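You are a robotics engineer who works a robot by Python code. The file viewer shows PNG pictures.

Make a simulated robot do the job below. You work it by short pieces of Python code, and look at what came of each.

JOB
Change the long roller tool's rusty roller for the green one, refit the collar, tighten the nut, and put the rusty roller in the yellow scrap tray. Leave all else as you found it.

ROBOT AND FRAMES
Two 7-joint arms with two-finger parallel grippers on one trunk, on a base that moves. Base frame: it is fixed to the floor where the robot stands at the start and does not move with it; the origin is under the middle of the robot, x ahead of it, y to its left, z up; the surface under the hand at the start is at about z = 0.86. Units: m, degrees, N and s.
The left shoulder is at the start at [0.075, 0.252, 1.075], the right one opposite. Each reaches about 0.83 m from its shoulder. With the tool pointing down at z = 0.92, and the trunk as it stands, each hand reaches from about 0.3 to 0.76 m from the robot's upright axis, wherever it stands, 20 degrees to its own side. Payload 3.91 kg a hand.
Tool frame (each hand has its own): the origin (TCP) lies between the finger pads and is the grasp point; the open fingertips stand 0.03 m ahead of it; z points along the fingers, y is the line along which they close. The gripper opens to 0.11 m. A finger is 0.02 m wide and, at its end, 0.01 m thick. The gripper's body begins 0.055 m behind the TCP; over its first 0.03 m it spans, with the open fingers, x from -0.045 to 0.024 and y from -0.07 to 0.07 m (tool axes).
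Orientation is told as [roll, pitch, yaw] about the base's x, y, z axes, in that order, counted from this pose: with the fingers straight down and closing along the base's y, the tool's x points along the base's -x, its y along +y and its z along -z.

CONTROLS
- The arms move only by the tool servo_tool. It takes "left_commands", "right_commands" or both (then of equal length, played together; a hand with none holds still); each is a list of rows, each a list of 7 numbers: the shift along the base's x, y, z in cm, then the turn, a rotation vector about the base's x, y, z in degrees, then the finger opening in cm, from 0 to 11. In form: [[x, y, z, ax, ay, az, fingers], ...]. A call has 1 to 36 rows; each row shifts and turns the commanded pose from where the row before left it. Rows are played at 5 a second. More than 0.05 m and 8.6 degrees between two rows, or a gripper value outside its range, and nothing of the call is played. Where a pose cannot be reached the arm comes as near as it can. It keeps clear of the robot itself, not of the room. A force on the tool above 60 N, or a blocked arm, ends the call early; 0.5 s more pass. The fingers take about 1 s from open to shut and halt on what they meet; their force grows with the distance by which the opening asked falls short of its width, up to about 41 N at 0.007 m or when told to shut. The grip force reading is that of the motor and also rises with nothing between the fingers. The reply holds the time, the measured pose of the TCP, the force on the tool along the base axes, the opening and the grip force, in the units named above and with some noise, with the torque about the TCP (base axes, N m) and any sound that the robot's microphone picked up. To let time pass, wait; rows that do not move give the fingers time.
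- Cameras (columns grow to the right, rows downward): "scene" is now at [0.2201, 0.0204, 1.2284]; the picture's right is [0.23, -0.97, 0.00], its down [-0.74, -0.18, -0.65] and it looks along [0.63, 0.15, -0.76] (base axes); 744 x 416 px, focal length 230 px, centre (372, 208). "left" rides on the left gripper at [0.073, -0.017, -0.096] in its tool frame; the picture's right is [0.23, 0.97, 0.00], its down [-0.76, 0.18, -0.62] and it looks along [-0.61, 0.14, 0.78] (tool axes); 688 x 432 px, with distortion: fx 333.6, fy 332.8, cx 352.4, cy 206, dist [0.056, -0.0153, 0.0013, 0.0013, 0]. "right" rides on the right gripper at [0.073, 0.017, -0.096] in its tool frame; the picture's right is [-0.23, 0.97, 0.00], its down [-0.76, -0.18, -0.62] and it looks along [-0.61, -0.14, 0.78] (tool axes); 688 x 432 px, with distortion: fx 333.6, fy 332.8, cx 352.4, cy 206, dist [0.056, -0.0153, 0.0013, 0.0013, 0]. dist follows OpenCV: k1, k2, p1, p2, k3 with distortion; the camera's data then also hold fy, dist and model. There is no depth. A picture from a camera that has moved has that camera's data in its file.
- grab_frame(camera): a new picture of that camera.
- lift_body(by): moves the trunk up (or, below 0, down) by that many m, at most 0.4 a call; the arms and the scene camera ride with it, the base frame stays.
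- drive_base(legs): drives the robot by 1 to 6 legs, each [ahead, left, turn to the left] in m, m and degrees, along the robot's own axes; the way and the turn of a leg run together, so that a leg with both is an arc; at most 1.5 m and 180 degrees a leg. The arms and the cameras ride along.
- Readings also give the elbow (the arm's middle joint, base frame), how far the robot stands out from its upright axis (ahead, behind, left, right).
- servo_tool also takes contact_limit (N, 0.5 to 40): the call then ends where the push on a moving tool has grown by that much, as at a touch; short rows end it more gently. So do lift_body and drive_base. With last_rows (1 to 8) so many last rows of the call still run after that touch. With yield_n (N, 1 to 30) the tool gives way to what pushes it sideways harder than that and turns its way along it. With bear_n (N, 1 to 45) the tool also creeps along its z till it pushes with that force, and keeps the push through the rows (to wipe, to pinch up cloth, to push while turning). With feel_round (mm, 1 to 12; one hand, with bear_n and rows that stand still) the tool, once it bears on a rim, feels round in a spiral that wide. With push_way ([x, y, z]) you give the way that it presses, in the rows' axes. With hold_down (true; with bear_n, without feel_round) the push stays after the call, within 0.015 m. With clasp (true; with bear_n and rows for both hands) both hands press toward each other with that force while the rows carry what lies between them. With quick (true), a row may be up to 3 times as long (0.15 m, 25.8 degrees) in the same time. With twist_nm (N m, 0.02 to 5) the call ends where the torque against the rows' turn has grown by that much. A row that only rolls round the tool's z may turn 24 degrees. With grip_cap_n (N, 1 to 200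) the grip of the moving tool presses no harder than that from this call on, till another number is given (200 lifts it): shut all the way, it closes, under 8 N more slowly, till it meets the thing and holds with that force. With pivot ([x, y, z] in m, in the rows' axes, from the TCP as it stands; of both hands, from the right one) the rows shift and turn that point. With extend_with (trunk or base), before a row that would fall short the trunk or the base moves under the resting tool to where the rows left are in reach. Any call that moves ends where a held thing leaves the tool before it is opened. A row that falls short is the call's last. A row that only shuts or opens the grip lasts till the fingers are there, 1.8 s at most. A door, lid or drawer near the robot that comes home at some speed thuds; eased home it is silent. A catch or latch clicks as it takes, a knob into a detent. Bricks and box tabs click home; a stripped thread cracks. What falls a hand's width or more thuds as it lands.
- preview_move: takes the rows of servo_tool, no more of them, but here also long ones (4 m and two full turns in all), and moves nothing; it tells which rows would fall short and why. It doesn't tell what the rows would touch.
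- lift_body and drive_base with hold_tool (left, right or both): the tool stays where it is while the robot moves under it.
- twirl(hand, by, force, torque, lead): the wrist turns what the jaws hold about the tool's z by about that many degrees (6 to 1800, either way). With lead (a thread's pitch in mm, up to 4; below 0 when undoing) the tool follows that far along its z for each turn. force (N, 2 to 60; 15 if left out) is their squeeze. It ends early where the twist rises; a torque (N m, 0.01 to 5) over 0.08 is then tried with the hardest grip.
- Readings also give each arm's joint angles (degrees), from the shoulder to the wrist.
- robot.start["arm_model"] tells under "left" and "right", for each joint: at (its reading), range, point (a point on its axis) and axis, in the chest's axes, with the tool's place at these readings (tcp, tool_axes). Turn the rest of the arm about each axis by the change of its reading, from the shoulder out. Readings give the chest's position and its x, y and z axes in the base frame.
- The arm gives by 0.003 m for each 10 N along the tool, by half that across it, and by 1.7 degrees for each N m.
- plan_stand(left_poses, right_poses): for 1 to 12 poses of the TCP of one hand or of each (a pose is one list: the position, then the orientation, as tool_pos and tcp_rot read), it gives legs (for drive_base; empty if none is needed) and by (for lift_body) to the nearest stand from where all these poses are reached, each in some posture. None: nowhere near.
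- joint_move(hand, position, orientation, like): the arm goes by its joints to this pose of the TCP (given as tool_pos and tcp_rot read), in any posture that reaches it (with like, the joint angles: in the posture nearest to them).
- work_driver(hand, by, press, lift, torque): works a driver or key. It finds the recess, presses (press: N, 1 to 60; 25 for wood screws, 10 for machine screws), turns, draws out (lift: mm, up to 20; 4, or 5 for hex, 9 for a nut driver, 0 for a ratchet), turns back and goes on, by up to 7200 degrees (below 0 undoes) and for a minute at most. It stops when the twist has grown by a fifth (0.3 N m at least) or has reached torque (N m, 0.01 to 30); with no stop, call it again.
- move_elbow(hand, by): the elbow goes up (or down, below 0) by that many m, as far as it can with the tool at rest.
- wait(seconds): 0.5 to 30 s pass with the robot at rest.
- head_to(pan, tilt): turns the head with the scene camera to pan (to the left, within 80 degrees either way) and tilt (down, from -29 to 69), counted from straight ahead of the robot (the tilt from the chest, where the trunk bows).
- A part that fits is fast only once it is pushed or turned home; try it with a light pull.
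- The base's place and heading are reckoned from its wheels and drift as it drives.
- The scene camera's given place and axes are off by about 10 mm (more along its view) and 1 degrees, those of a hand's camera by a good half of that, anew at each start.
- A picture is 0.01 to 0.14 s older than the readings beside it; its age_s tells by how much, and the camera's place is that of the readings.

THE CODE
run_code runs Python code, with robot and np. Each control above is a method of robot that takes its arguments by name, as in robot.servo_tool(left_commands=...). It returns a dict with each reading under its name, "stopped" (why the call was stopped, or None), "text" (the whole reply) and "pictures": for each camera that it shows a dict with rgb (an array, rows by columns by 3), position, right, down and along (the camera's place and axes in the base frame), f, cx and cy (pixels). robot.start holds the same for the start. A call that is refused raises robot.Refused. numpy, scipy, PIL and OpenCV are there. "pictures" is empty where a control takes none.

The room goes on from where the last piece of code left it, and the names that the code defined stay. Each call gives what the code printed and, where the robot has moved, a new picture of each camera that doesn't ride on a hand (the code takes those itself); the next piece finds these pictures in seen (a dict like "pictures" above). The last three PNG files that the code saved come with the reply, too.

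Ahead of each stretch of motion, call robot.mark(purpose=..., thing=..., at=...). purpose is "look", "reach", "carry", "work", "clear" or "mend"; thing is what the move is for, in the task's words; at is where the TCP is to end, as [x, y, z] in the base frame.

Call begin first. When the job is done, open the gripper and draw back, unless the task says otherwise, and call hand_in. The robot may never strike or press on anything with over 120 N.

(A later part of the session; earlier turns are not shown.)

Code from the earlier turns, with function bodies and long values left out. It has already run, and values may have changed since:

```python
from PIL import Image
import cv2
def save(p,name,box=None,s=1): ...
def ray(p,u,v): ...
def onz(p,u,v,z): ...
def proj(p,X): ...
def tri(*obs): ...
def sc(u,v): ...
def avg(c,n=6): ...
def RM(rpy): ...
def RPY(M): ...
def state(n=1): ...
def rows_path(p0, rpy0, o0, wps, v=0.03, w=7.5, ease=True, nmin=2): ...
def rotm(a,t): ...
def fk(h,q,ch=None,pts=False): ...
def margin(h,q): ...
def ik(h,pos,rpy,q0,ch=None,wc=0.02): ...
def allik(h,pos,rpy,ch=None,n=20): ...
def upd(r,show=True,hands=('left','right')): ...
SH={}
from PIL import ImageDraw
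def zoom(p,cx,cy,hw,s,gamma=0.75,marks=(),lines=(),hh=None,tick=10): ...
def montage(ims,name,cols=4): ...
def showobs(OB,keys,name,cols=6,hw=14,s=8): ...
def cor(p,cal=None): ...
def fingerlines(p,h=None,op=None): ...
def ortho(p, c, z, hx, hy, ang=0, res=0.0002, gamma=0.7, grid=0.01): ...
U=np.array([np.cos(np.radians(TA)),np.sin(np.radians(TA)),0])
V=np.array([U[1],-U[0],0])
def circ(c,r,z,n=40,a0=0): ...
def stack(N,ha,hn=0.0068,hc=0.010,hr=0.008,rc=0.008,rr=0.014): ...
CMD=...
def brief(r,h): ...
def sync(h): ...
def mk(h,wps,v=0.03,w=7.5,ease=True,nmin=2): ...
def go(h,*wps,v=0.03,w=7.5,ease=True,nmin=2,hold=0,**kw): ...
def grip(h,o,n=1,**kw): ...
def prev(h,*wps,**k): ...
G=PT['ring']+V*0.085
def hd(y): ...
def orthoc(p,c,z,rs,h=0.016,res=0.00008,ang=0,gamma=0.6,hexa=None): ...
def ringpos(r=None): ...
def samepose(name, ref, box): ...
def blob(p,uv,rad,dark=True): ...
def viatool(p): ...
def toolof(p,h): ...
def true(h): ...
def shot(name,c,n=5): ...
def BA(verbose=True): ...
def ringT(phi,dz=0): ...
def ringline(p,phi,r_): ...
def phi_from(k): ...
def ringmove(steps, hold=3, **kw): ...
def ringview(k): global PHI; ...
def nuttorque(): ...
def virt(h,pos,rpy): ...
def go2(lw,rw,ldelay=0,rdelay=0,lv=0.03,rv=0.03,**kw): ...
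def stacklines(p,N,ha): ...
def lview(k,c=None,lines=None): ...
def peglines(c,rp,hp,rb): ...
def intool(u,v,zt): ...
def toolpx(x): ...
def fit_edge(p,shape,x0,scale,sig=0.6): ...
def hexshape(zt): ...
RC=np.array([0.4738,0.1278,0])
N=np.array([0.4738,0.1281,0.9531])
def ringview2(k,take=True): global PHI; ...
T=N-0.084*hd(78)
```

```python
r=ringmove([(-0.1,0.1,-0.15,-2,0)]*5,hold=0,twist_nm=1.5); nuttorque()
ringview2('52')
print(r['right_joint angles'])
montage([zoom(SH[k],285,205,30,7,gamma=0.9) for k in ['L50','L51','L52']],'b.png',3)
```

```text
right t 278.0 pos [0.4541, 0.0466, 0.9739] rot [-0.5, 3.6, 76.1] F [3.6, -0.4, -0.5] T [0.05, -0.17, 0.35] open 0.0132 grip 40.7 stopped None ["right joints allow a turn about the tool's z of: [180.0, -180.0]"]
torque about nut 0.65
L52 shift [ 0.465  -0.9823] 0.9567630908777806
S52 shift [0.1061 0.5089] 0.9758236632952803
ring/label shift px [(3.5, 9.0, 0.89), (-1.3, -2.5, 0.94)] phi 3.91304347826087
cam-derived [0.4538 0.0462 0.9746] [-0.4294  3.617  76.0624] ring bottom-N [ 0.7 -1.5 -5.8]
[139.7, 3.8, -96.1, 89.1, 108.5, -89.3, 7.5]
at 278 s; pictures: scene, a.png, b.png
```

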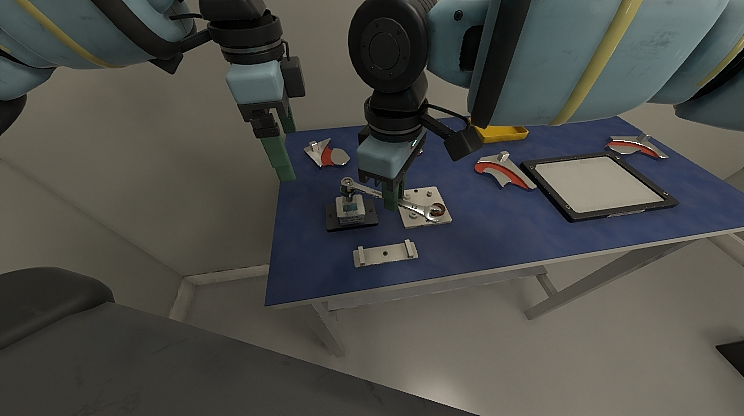

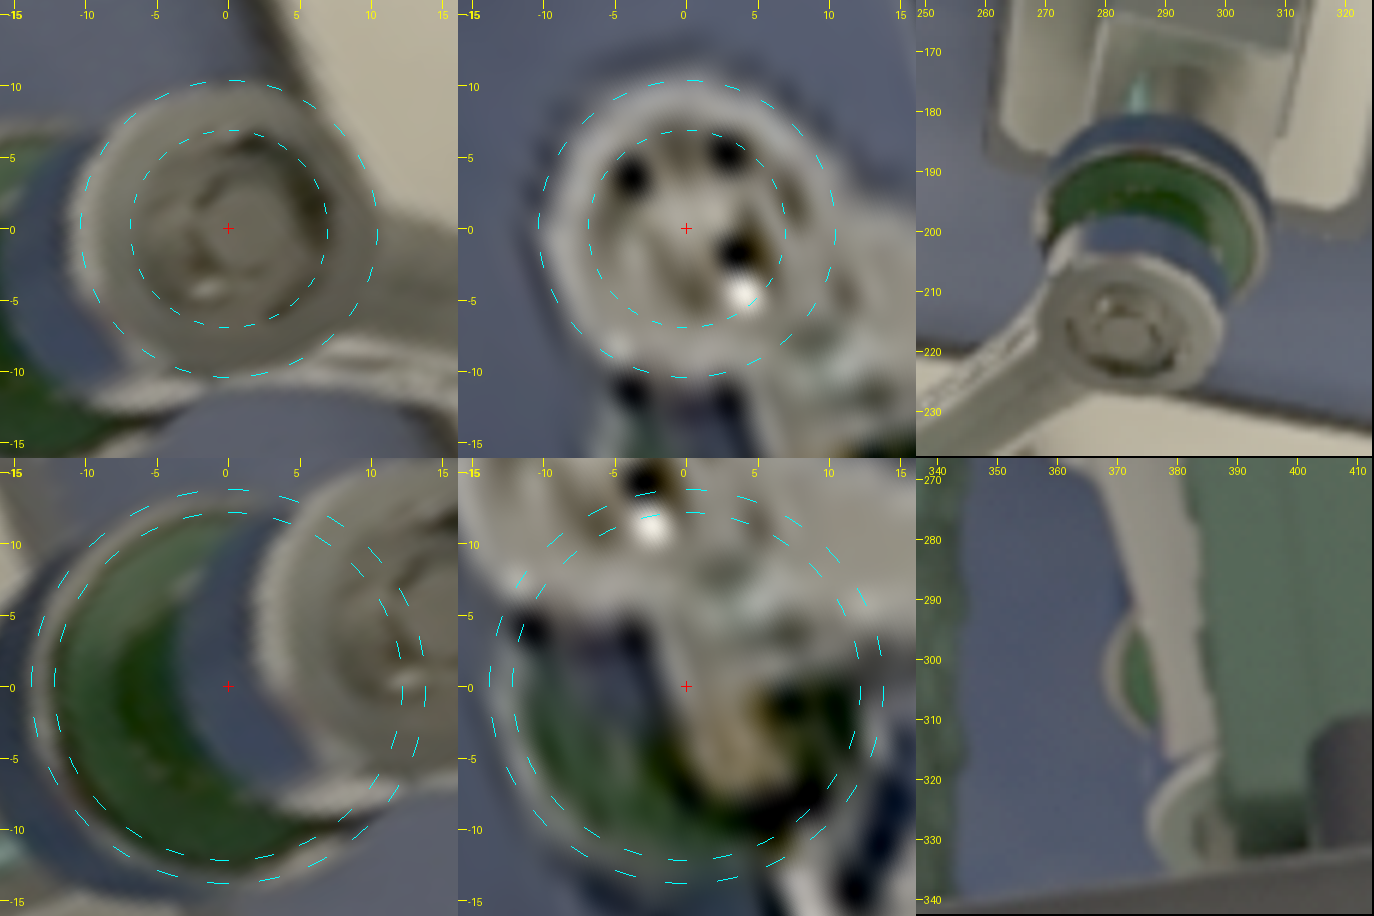

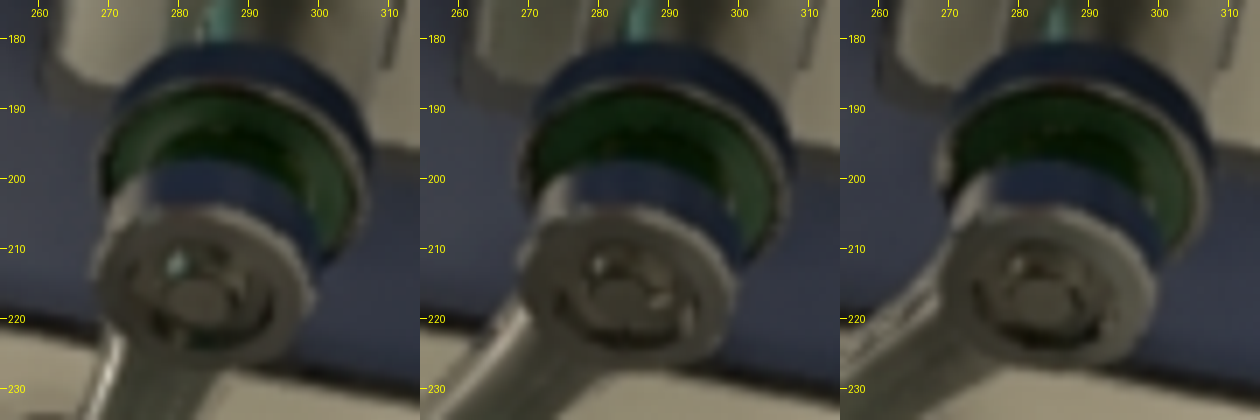

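```python
def enh(k,z=None,h=0.011,res=0.00007):
    p=dict(SH[k]); im=ortho(p,N,z or N[2],h,h,0,res=res,grid=0.005,gamma=1.0)
    a=np.array(im.convert('L')).astype(float); n=a.shape[0]; c=a[n//4:3*n//4,n//4:7*n//8]; lo,hi=np.percentile(c,1),np.percentile(c,97)
    im=Image.fromarray(np.clip((a-lo)/(hi-lo)*220,0,255).astype(np.uint8)).convert('RGB'); ImageDraw.Draw(im).text((30,n-14),k,fill='red'); return im
shot('L52h','left',24); samepose('L52h','L1',(255,80,355,150))
montage([enh(k) for k in ['L1','L9','L10','L11','L12','L13','L50','L51','L52h']],'b.png',3)
```

```text
L52h shift [ 0.4473 -0.9777] 0.9556648201819826
at 278 s; pictures: b.png
```

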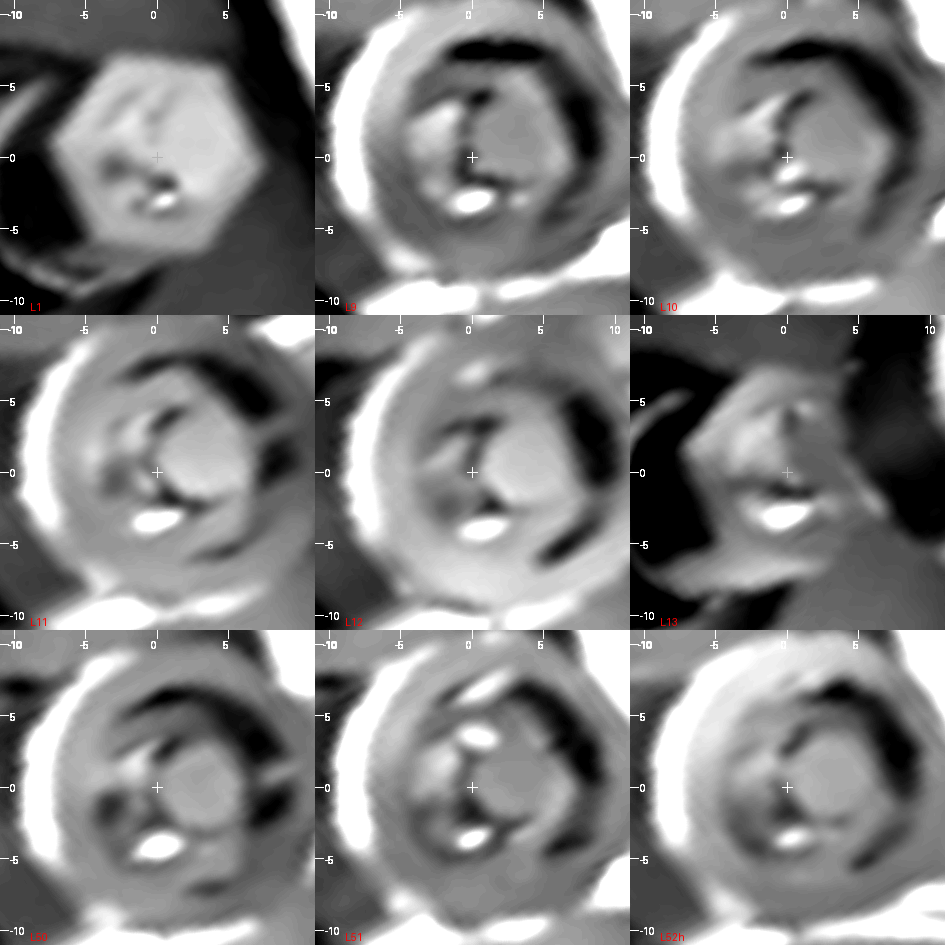

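```python
T=N-0.084*hd(56); robot.mark(purpose='work',thing='nut (tighten with spanner)',at=[float(T[0]),float(T[1]),0.975])
r=ringmove([(-0.08,0.05,0,-2,0)]*10,hold=0,twist_nm=1.5); nuttorque()
ringview2('53')
print(r['right_joint angles'])
montage([enh(k) for k in ['L51','L52h','L53']],'b.png',3)
```

```text
right t 280.4 pos [0.4272, 0.0576, 0.9739] rot [-0.2, 3.8, 56.4] F [4.3, -3.7, 0.4] T [-0.15, -0.15, 0.45] open 0.0132 grip 40.9 stopped None ["right joints allow a turn about the tool's z of: [150.0, -200.0]"]
torque about nut 0.93
L53 shift [ 0.5988 -1.4115] 0.9859251655391001
S53 shift [-0.0174  0.5918] 0.9562935013927255
ring/label shift px [(4.5, 10.0, 0.78), (-2.0, -2.3, 0.77)] phi 4.347826086956522
cam-derived [0.4285 0.0572 0.9758] [-0.3653  3.678  56.3279] ring bottom-N [ 1.4 -2.2 -4. ]
[141.7, 2.3, -97.3, 91.7, 111.9, -86.8, 30.4]
at 280 s; pictures: scene, a.png, b.png
```

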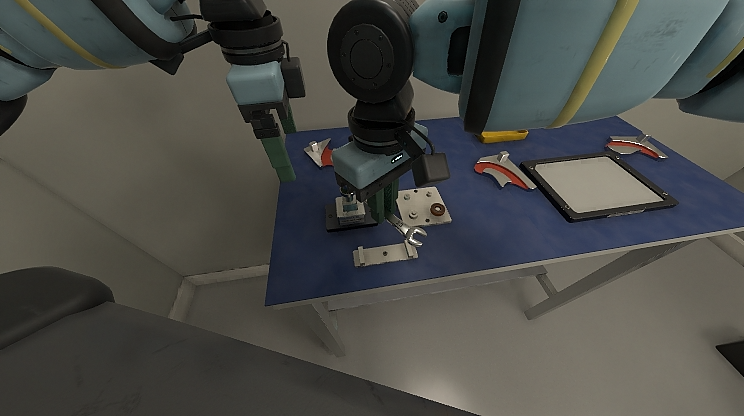

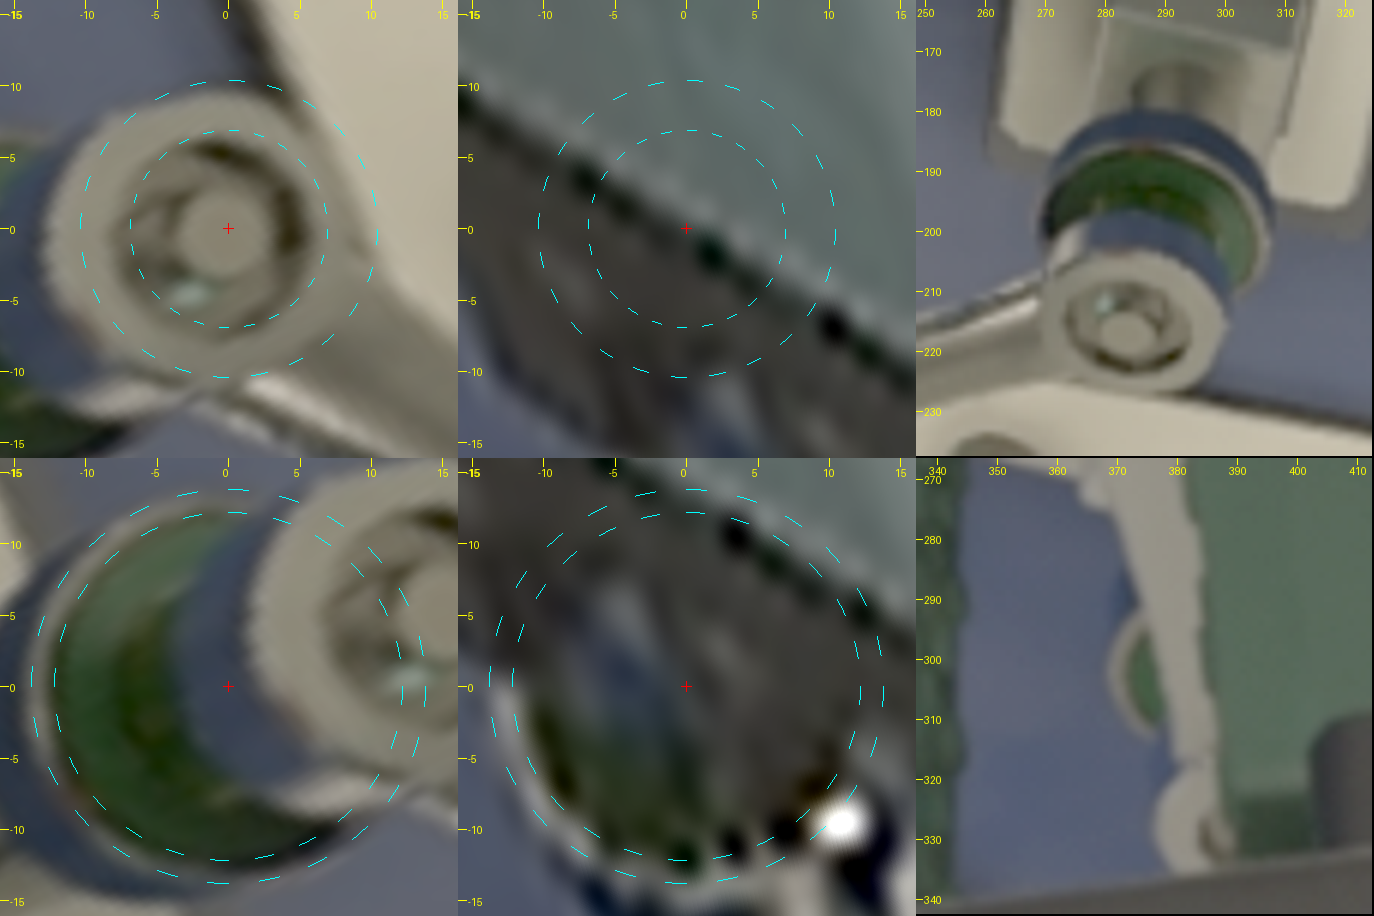

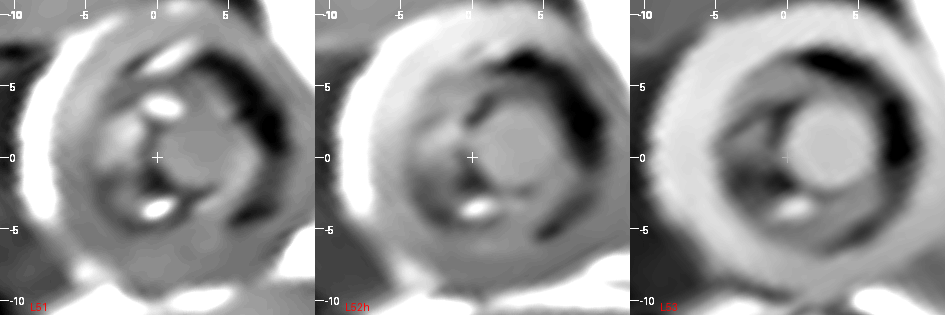

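```python
shot('R53h','right',16); save(SH['R53h'],'r.png',s=2)
def planeview(p,c,ax,ay,hx,hy,res=0.00008):
    xs=np.arange(-hx,hx,res); ys=np.arange(hy,-hy,-res); XX,YY=np.meshgrid(xs,ys)
    W=c+XX.reshape(-1,1)*ax+YY.reshape(-1,1)*ay
    q=cor(p); X=W-q['position']; zz=X@q['along']; x=X@q['right']/zz; y=X@q['down']/zz
    if 'dist' in q:
        k1,k2,p1,p2,_=q['dist']; r2=x*x+y*y; g=1+k1*r2+k2*r2*r2; x,y=x*g,y*g
    u=(q['f']*x+q['cx']).reshape(XX.shape).astype(np.float32); v=(q.get('fy',q['f'])*y+q['cy']).reshape(XX.shape).astype(np.float32)
    return Image.fromarray(cv2.remap((255*(p['rgb']/255.)**0.6).astype(np.uint8),u,v,cv2.INTER_CUBIC))
c=np.array([N[0],N[1],0.883])-U*0.0215
montage([planeview(SH[k],c,V,np.array([0,0,1.]),0.026,0.014) for k in ['R53h','S0','L46','L41','R52','R0']],'b.png',2)
```

```text
at 280 s; pictures: r.png, b.png
```

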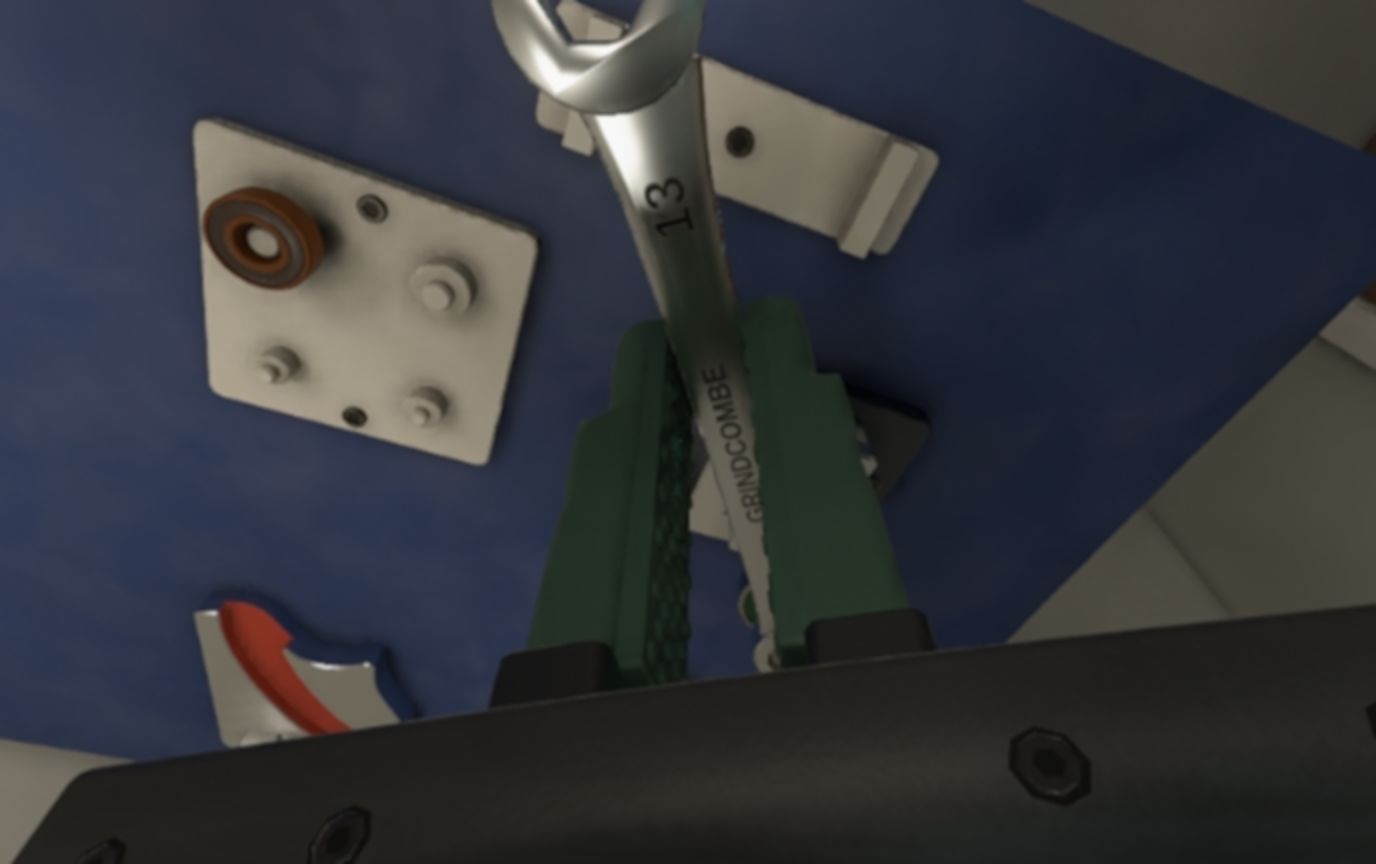

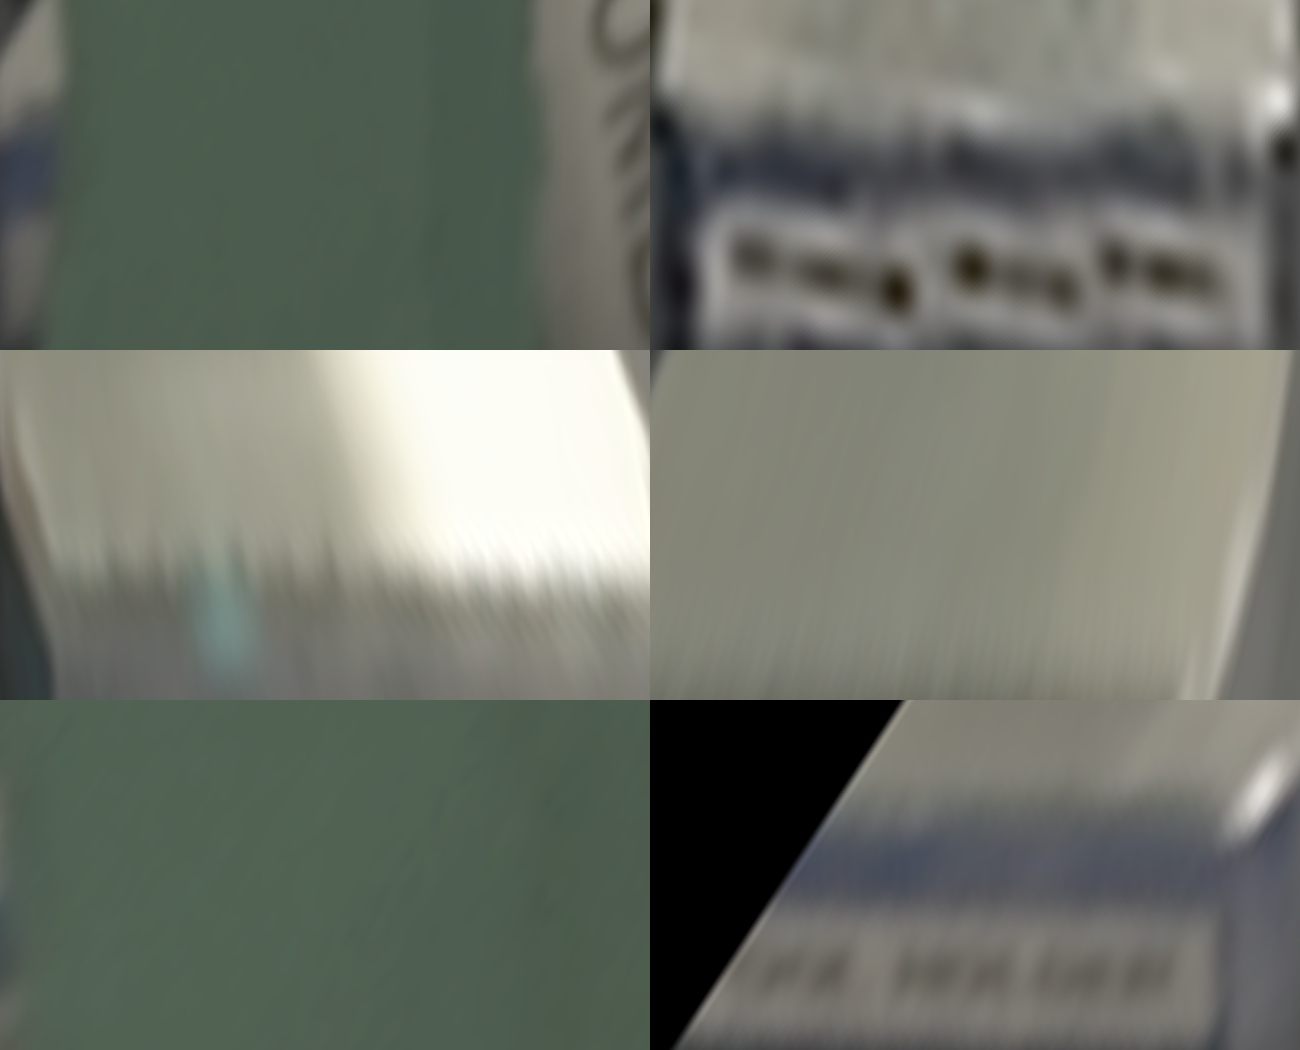

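```python
T=RC-0.0838*hd(45); T[2]=0.975
rows,_=mk('right',[(T,(0,3.8,45),0)]); tx=robot.preview_move(right_commands=rows)['text']; print(tx)
if 'every row' in tx:
    robot.mark(purpose='work',thing='nut (tighten with spanner)',at=list(map(float,T)))
    r=ringmove([(-0.05,0.05,0,-1.9,0)]*6,hold=2,twist_nm=0.6); nuttorque()
    ringview2('54')
```

```text
every row is in reach
right t 282.2 pos [0.4146, 0.0681, 0.9746] rot [-0.7, 3.7, 44.8] F [5.3, -5.4, -1.2] T [-0.09, -0.2, 0.39] open 0.0133 grip 41.0 stopped None ["right joints allow a turn about the tool's z of: [140.0, -220.0]"]
torque about nut 1.03
L54 shift [ 0.8593 -1.8116] 0.9885922512807019
S54 shift [-0.9661  1.0763] 0.7088430457004242
ring/label shift px [(4.8, 10.3, 0.79), (-3.2, -2.2, 0.8)] phi 4.478260869565218
cam-derived [0.4143 0.0683 0.9754] [-0.646   3.7728 44.7618] ring bottom-N [-0.  -2.  -4.4]
at 282 s; pictures: scene, a.png
```

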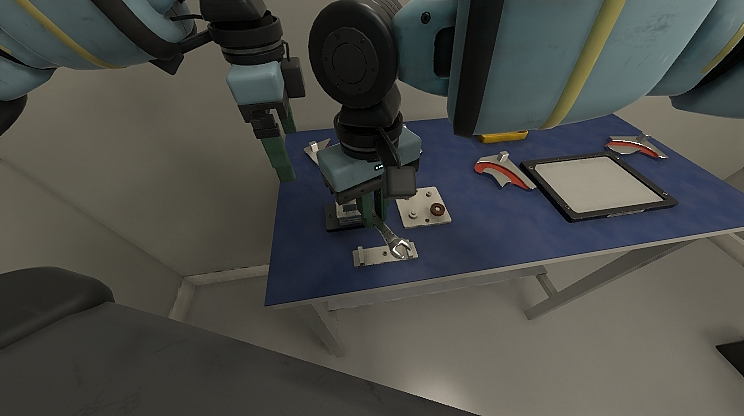

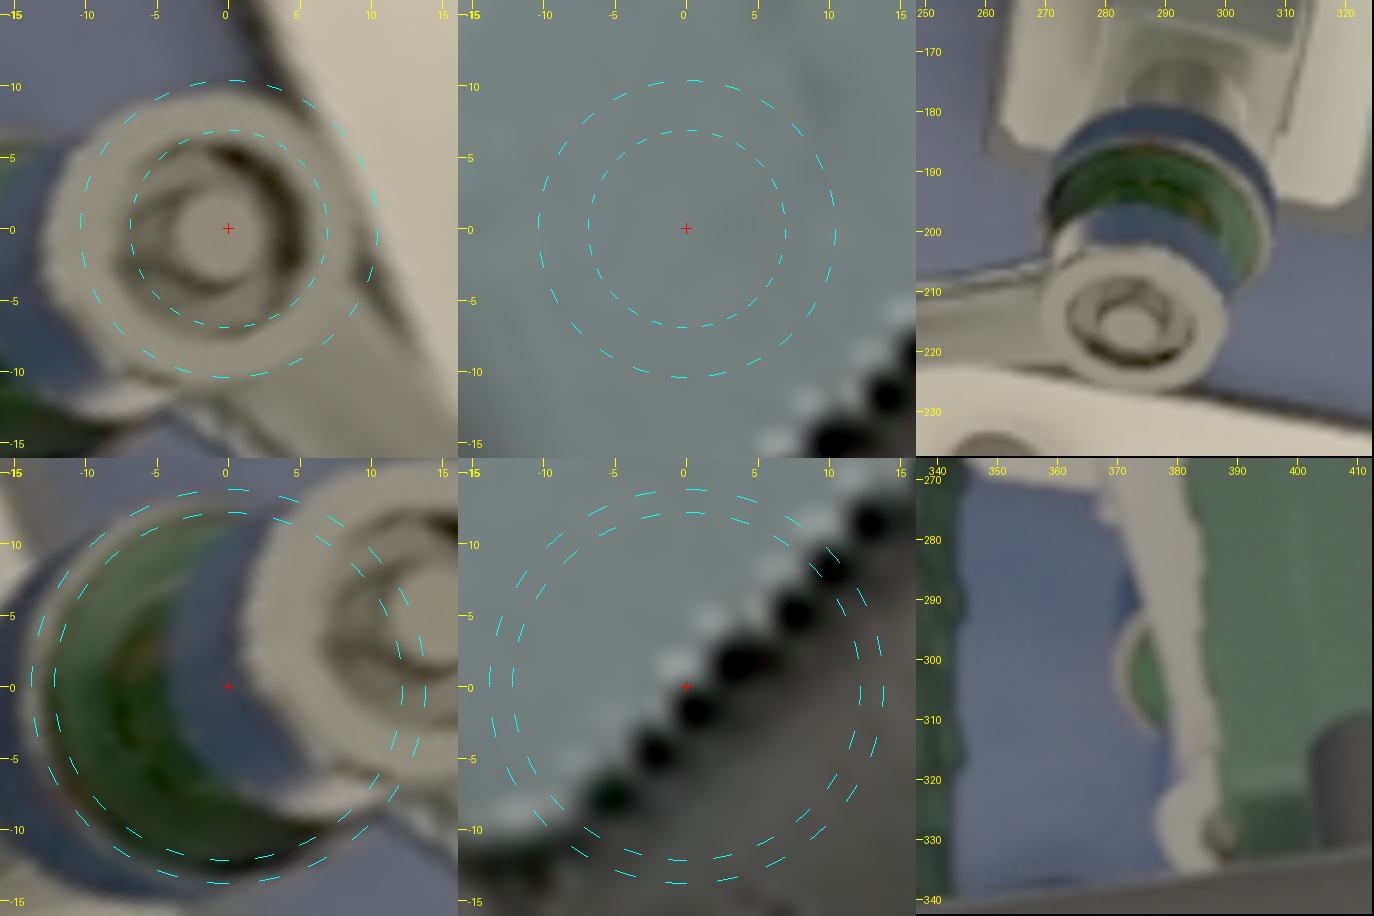

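```python
robot.mark(purpose='clear',thing='spanner off nut',at=[0.419,0.064,0.997])
r=ringmove([(0.2,-0.1,0,2,0),(0.2,-0.1,0,1.7,0)],hold=3); t=nuttorque()
F=np.array(r.get('right_mean force',r['right_contact_force'])); print(F)
if abs(t)<0.15 and np.linalg.norm(F[:2])<1.6:
    r=ringmove([(0,0,1,0,0),(0,0,1.5,0,0),(0,0,2.5,0,0),(0,0,4,0,0),(0,0,6,0,0),(0,0,6,0,0)],hold=0,contact_limit=3)
ringview2('55')
```

```text
right t 283.3 pos [0.418, 0.0664, 0.9763] rot [-0.3, 3.7, 47.8] F [0.0, -1.4, 0.4] T [-0.01, -0.05, -0.05] open 0.0132 grip 40.5 stopped None ["right joints allow a turn about the tool's z of: [140.0, -210.0]"]
torque about nut 0.03
[ 0.77 -1.72  0.05]
L55 shift [ 1.0867 -1.1636] 0.9884840106372947
S55 shift [-1.2875  0.846 ] 0.7913453279279995
ring/label shift px [(2.0, 9.7, 0.86), (-1.0, -2.8, 0.8)] phi 4.217391304347826
cam-derived [0.417  0.0667 0.9757] [-0.2717  3.6977 47.9076] ring bottom-N [-0.6 -0.3 -4.4]
at 283 s; pictures: scene, a.png
```

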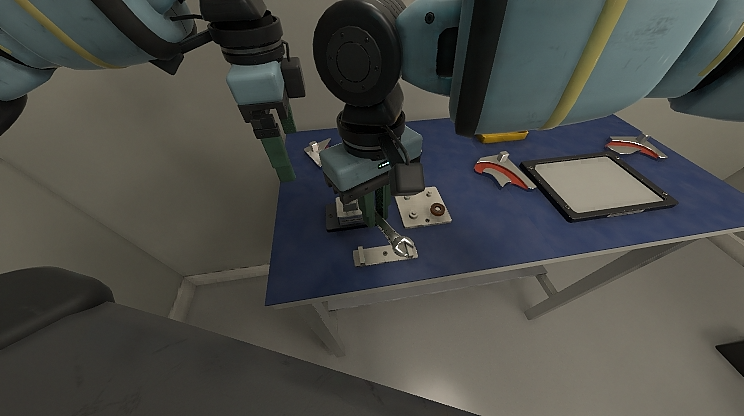

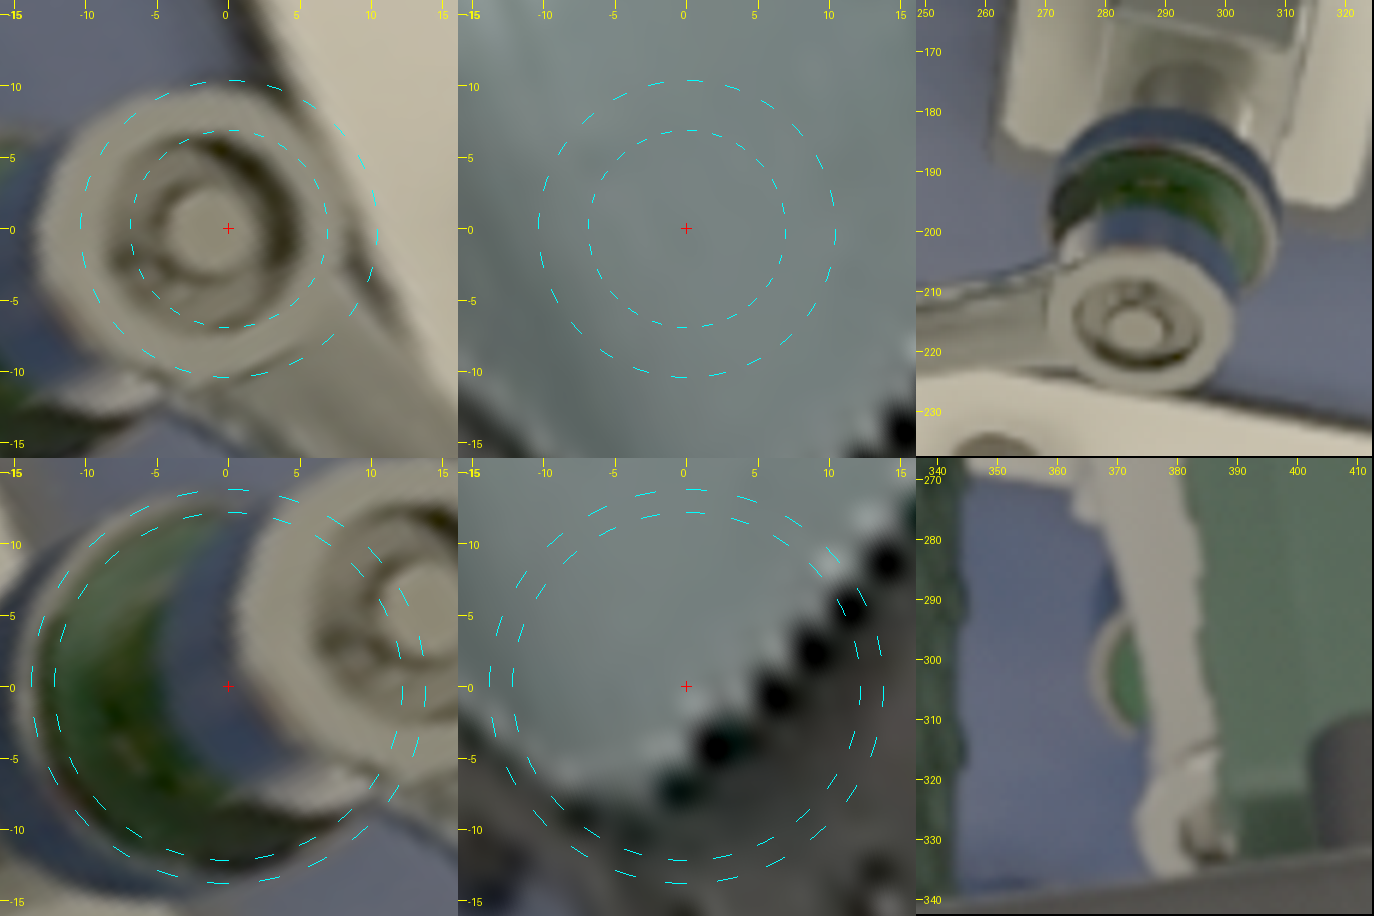

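```python
r=ringmove([(0.3,-0.8,0.3,0.3,0),(0,0,1.2,0,0),(0,0,2.5,0,0),(0,0,4,0,0),(0,0,6,0,0),(0,0,6,0,0)],hold=0,contact_limit=4)
ringview2('56')
```

```text
right t 284.8 pos [0.4163, 0.066, 0.978] rot [-0.2, 3.7, 48.0] F [1.6, 1.1, 0.7] T [0.1, -0.12, -0.03] open 0.0132 grip 41.0 stopped stopped in row 5 (right hand): the force on the tool changed by as much as was asked; the commanded pose now lies on the row's line, as far along as the tool got ["right joints allow a turn about the tool's z of: [140.0, -210.0]", "stopped in row 5 (right hand): the force on the tool changed by as much as was asked; the commanded pose now lies on the row's line, as far along as the tool got"]
L56 shift [ 0.8069 -1.0817] 0.9891568027151583
S56 shift [-1.1657  0.6951] 0.8601389230678551
ring/label shift px [(1.7, 5.2, 0.87), (-1.3, -2.2, 0.82)] phi 2.2608695652173916
cam-derived [0.4169 0.0659 0.9777] [-0.1865  3.5681 48.0055] ring bottom-N [-0.9 -1.  -5.1]
at 285 s; pictures: scene, a.png
```

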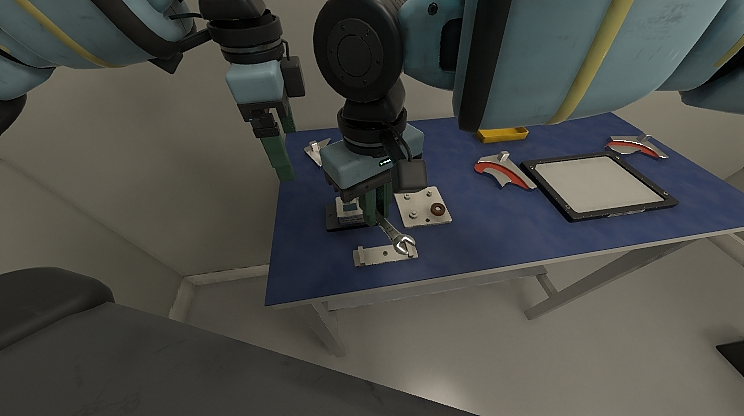

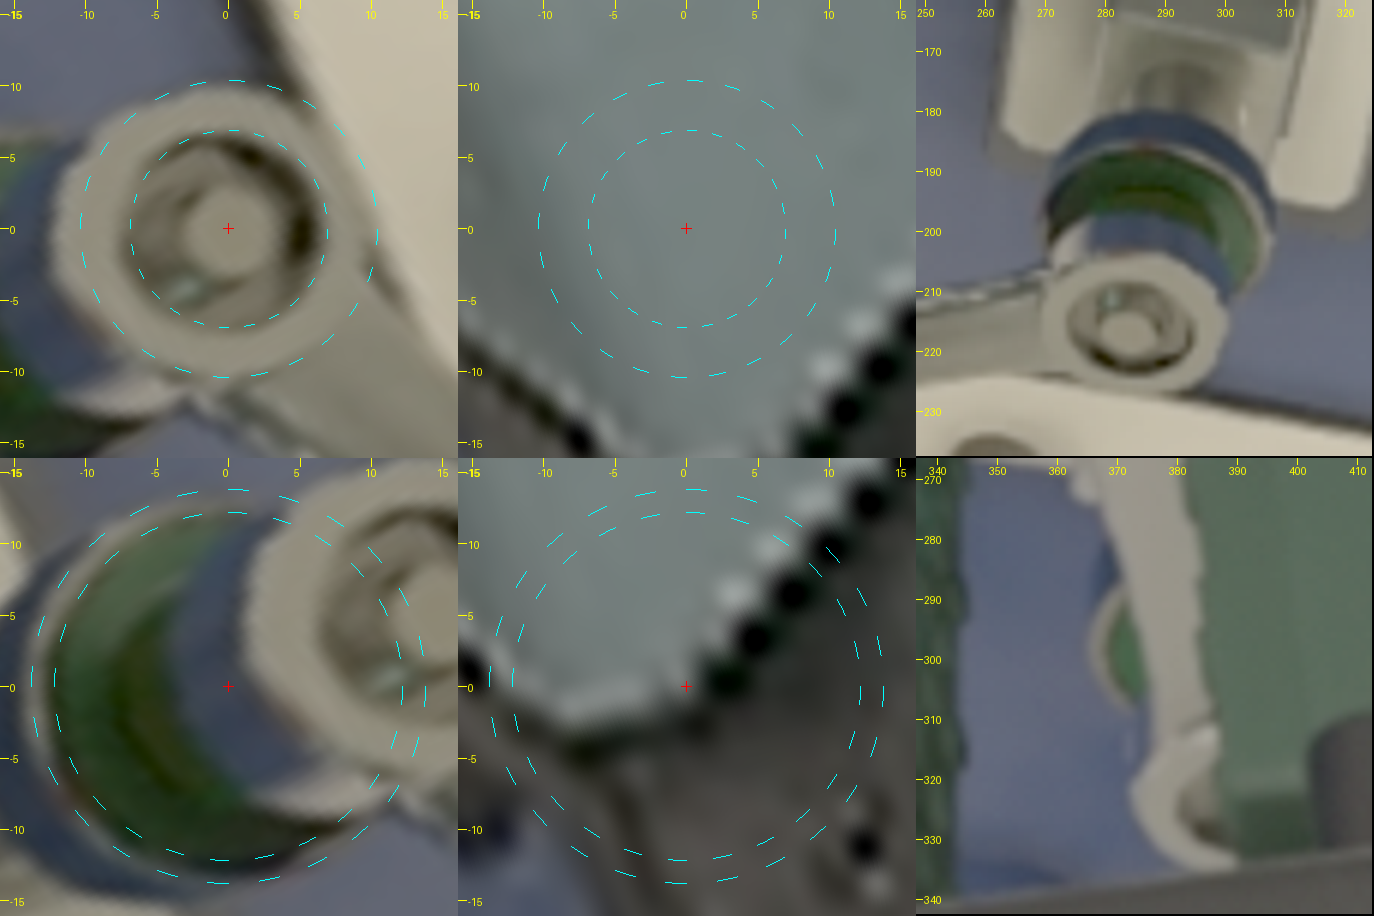

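```python
robot.mark(purpose='mend',thing='spanner stuck on nut',at=[0.42,0.063,0.976])
r=ringmove([(0.2,0.15,0.1,1.3,-0.6),(0.2,0.15,0.2,1.3,-0.6)],hold=3); t=nuttorque(); print(r.get('right_mean force'))
ringview2('57')
montage([enh(k) for k in ['L54','L55','L56','L57']]+[zoom(SH[k],295,170,26,6,gamma=0.7) for k in ['L54','L55','L56','L57']],'b.png',4)
```

```text
right t 285.9 pos [0.4203, 0.0625, 0.9756] rot [-0.2, 2.4, 50.9] F [0.8, 0.8, -0.6] T [0.0, -0.04, -0.01] open 0.0132 grip 40.9 stopped None ["right joints allow a turn about the tool's z of: [150.0, -210.0]"]
torque about nut -0.00
[0.05, -0.68, -0.87]
L57 shift [ 0.926  -0.9903] 0.9910269398812116
S57 shift [-0.5295  0.4335] 0.910587492810654
ring/label shift px [(1.7, 5.3, 0.87), (-1.2, -2.2, 0.81)] phi 2.3043478260869565
cam-derived [0.4208 0.0638 0.9757] [-0.0349  2.4453 50.8339] ring bottom-N [ 0.2  0.  -5.4]
at 286 s; pictures: scene, a.png, b.png
```

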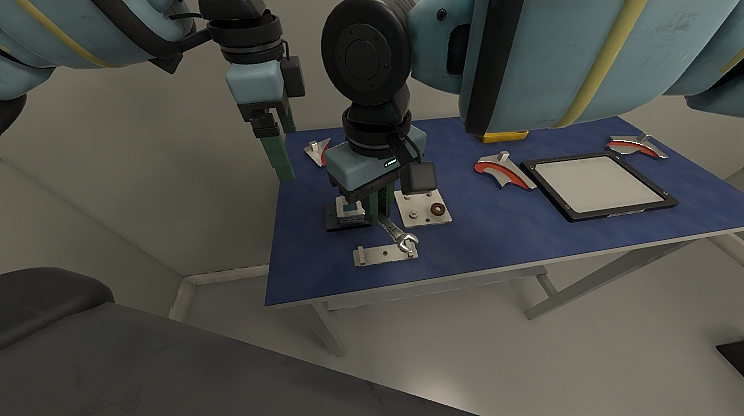

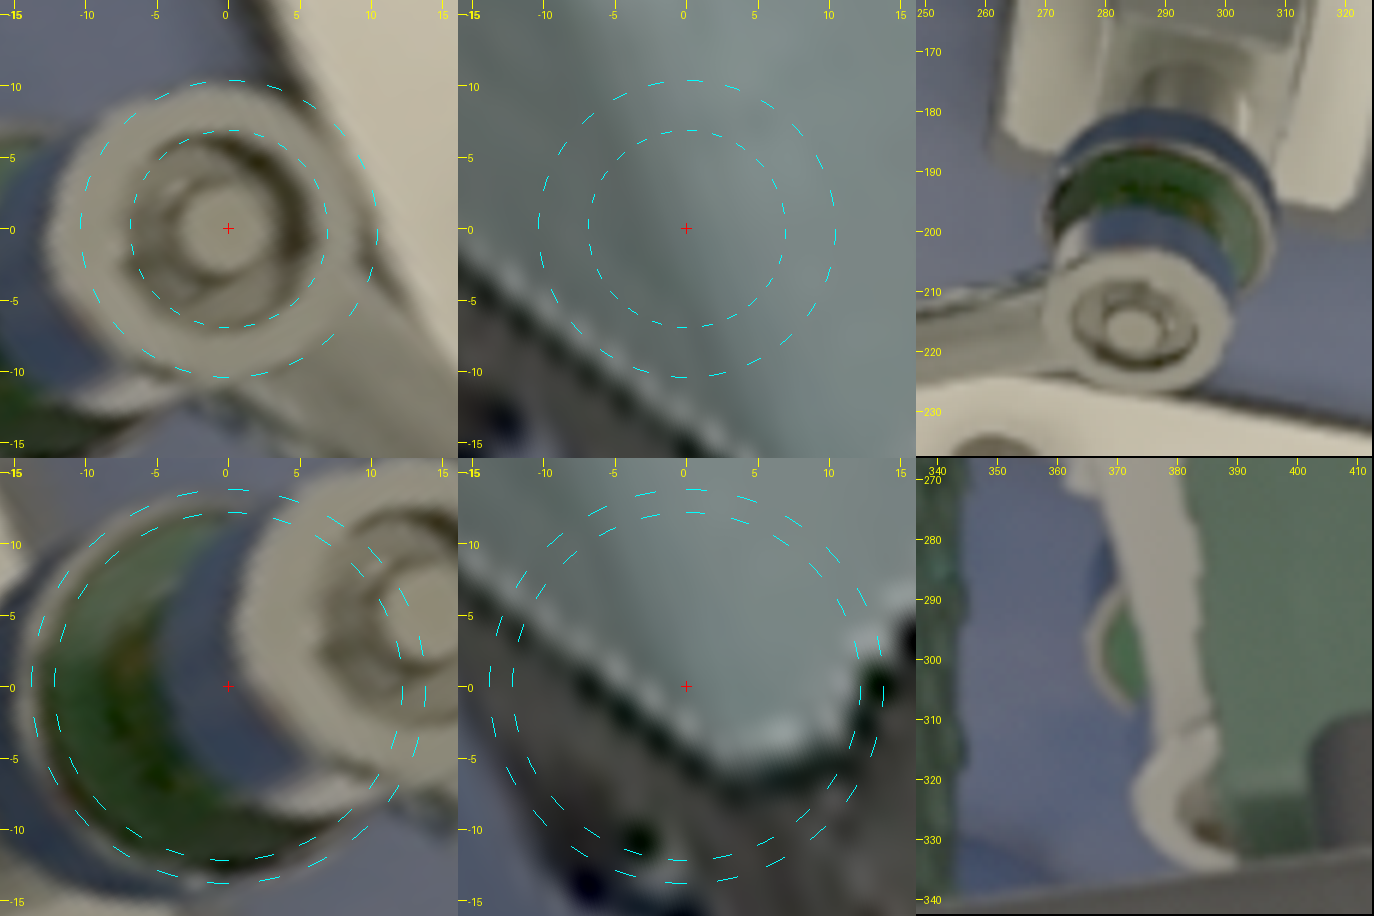

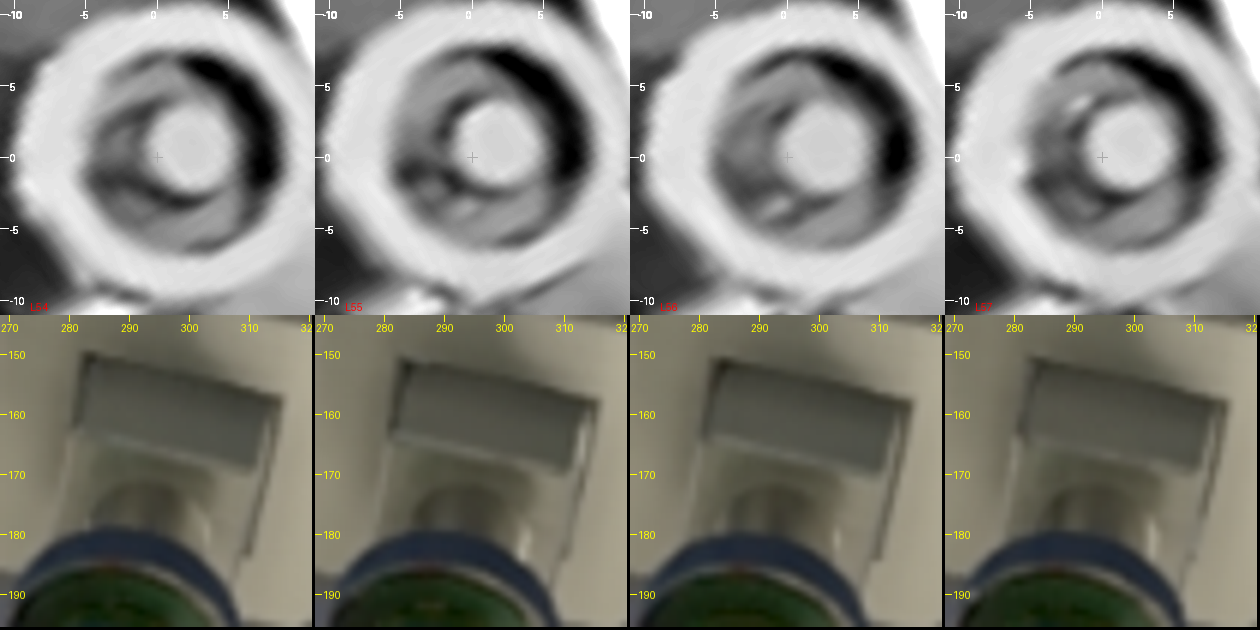

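```python
robot.mark(purpose='clear',thing='spanner off nut',at=[0.421,0.063,0.984])
r=ringmove([(0,-0.1,0.2,1.0,0),(0,0,0.8,0,0)]+[(0,0,1.2,0,0)]*6,hold=0,contact_limit=2.5); nuttorque()
ringview2('58')
```

```text
right t 287.8 pos [0.4213, 0.0618, 0.985] rot [-0.1, 2.5, 51.9] F [-0.1, 1.2, -1.3] T [0.01, 0.0, -0.02] open 0.0132 grip 41.1 stopped None ["right joints allow a turn about the tool's z of: [150.0, -210.0]"]
torque about nut -0.09
L58 shift [ 1.0053 -0.9788] 0.9917487473869542
S58 shift [0.0866 0.3592] 0.947054059948872
ring/label shift px [(1.7, 5.0, 0.89), (-1.2, -2.2, 0.83)] phi 2.173913043478261
cam-derived [0.4218 0.0614 0.9858] [-0.0832  2.4546 51.7625] ring bottom-N [ 0.1 -1.5  4.5]
at 288 s; pictures: scene, a.png
```

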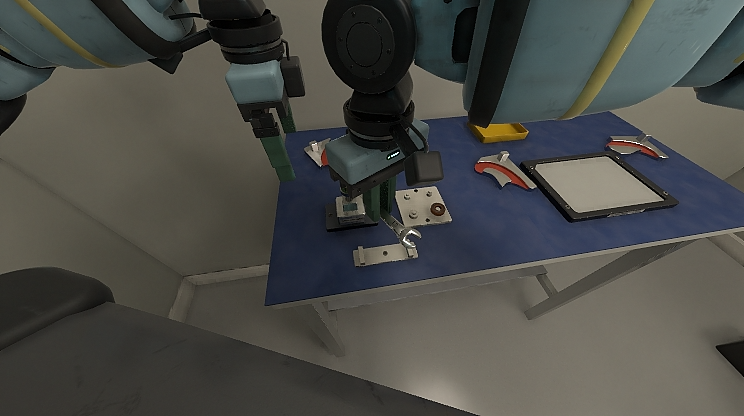

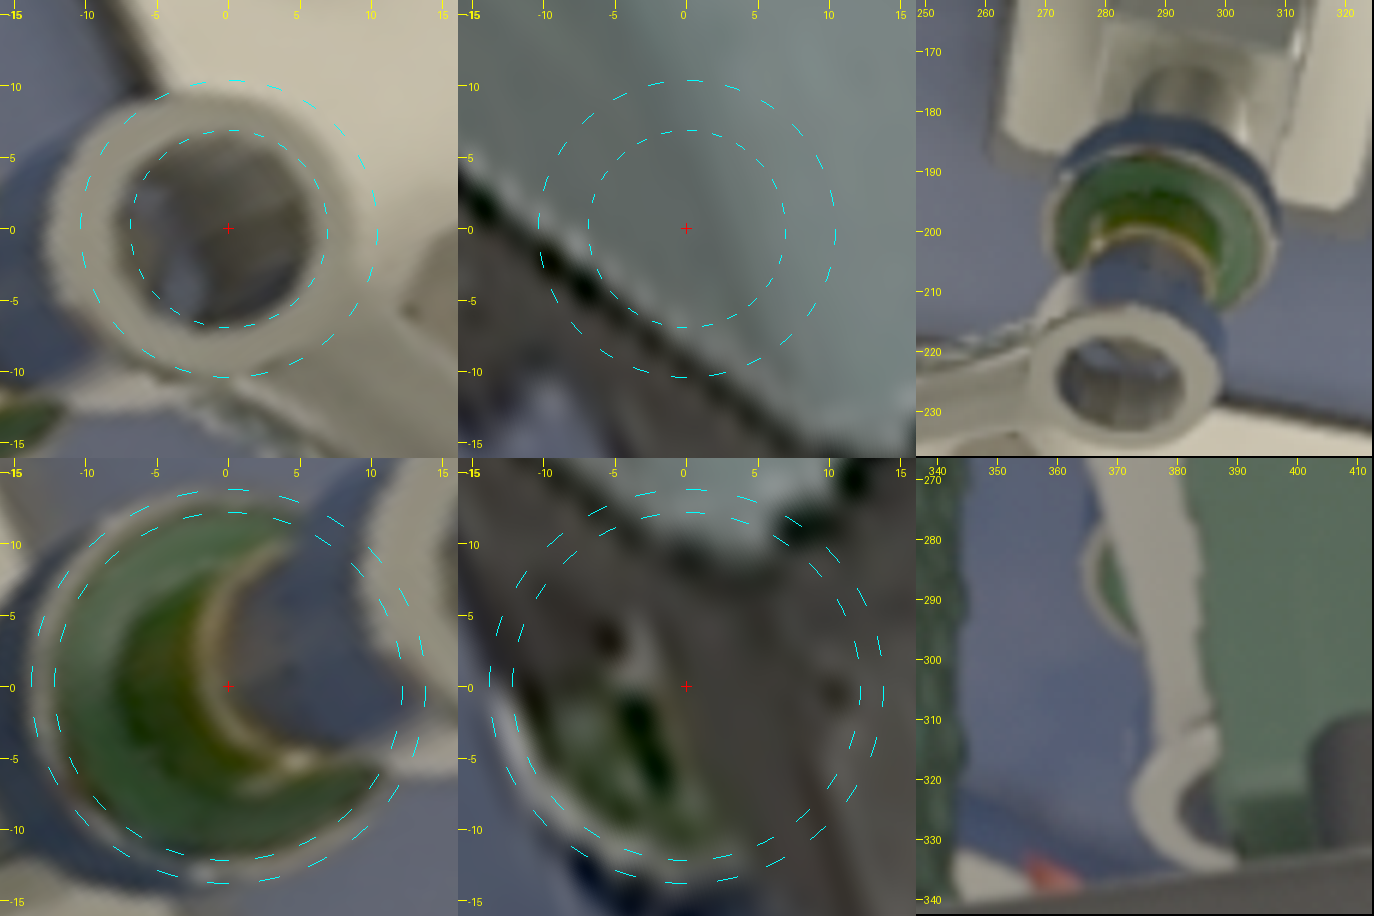

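```python
GP=G-0.001*V-0.001*U; robot.mark(purpose='carry',thing='spanner back to rack',at=list(map(float,GP)))
p=CMD['right'][0]
W=[(p+[0,0,0.014],(0,2.3,53),0),([GP[0]+0.002,GP[1]+0.008,0.995],(0,2.3,95),0),([GP[0],GP[1],0.95],(0,2.3,113.3),0),([GP[0],GP[1],0.905],(0,2.3,113.3),0)]
prev('right',*W,v=0.016)
go('right',*W,v=0.016)
shot('R59','right'); shot('L59','left',10)
go('right',([GP[0],GP[1],0.894],(0,2.3,113.3),0),v=0.0015,ease=False,contact_limit=3)
shot('R60','right'); save(SH['R60'],'r.png',s=2)
montage([zoom(SH[k],287,195,42,7,gamma=0.55) for k in ['L1h','L59']],'b.png',2)
```

```text
15 every row is in reach
right t 291.1 pos [0.4094, 0.0368, 0.9053] rot [0.0, 2.3, 113.4] F [0.5, -0.5, -1.0] T [0.0, 0.0, -0.01] open 0.0132 grip 40.7 stopped None ["right joints allow a turn about the tool's z of: [210.0, -150.0]"]
   err mm [0.1 0.5 0.3]
right t 293.1 pos [0.4086, 0.0366, 0.8976] rot [0.0, 2.3, 113.3] F [1.0, -0.3, 0.9] T [0.0, -0.02, -0.02] open 0.0132 grip 41.0 stopped stopped in row 8 (right hand): the force on the tool changed by as much as was asked; the commanded pose now lies on the row's line, as far along as the tool got ["right joints allow a turn about the tool's z of: [210.0, -150.0]", "stopped in row 8 (right hand): the force on the tool changed by as much as was asked; the commanded pose now lies on the row's line, as far along as the tool got"]
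at 293 s; pictures: scene, r.png, b.png
```

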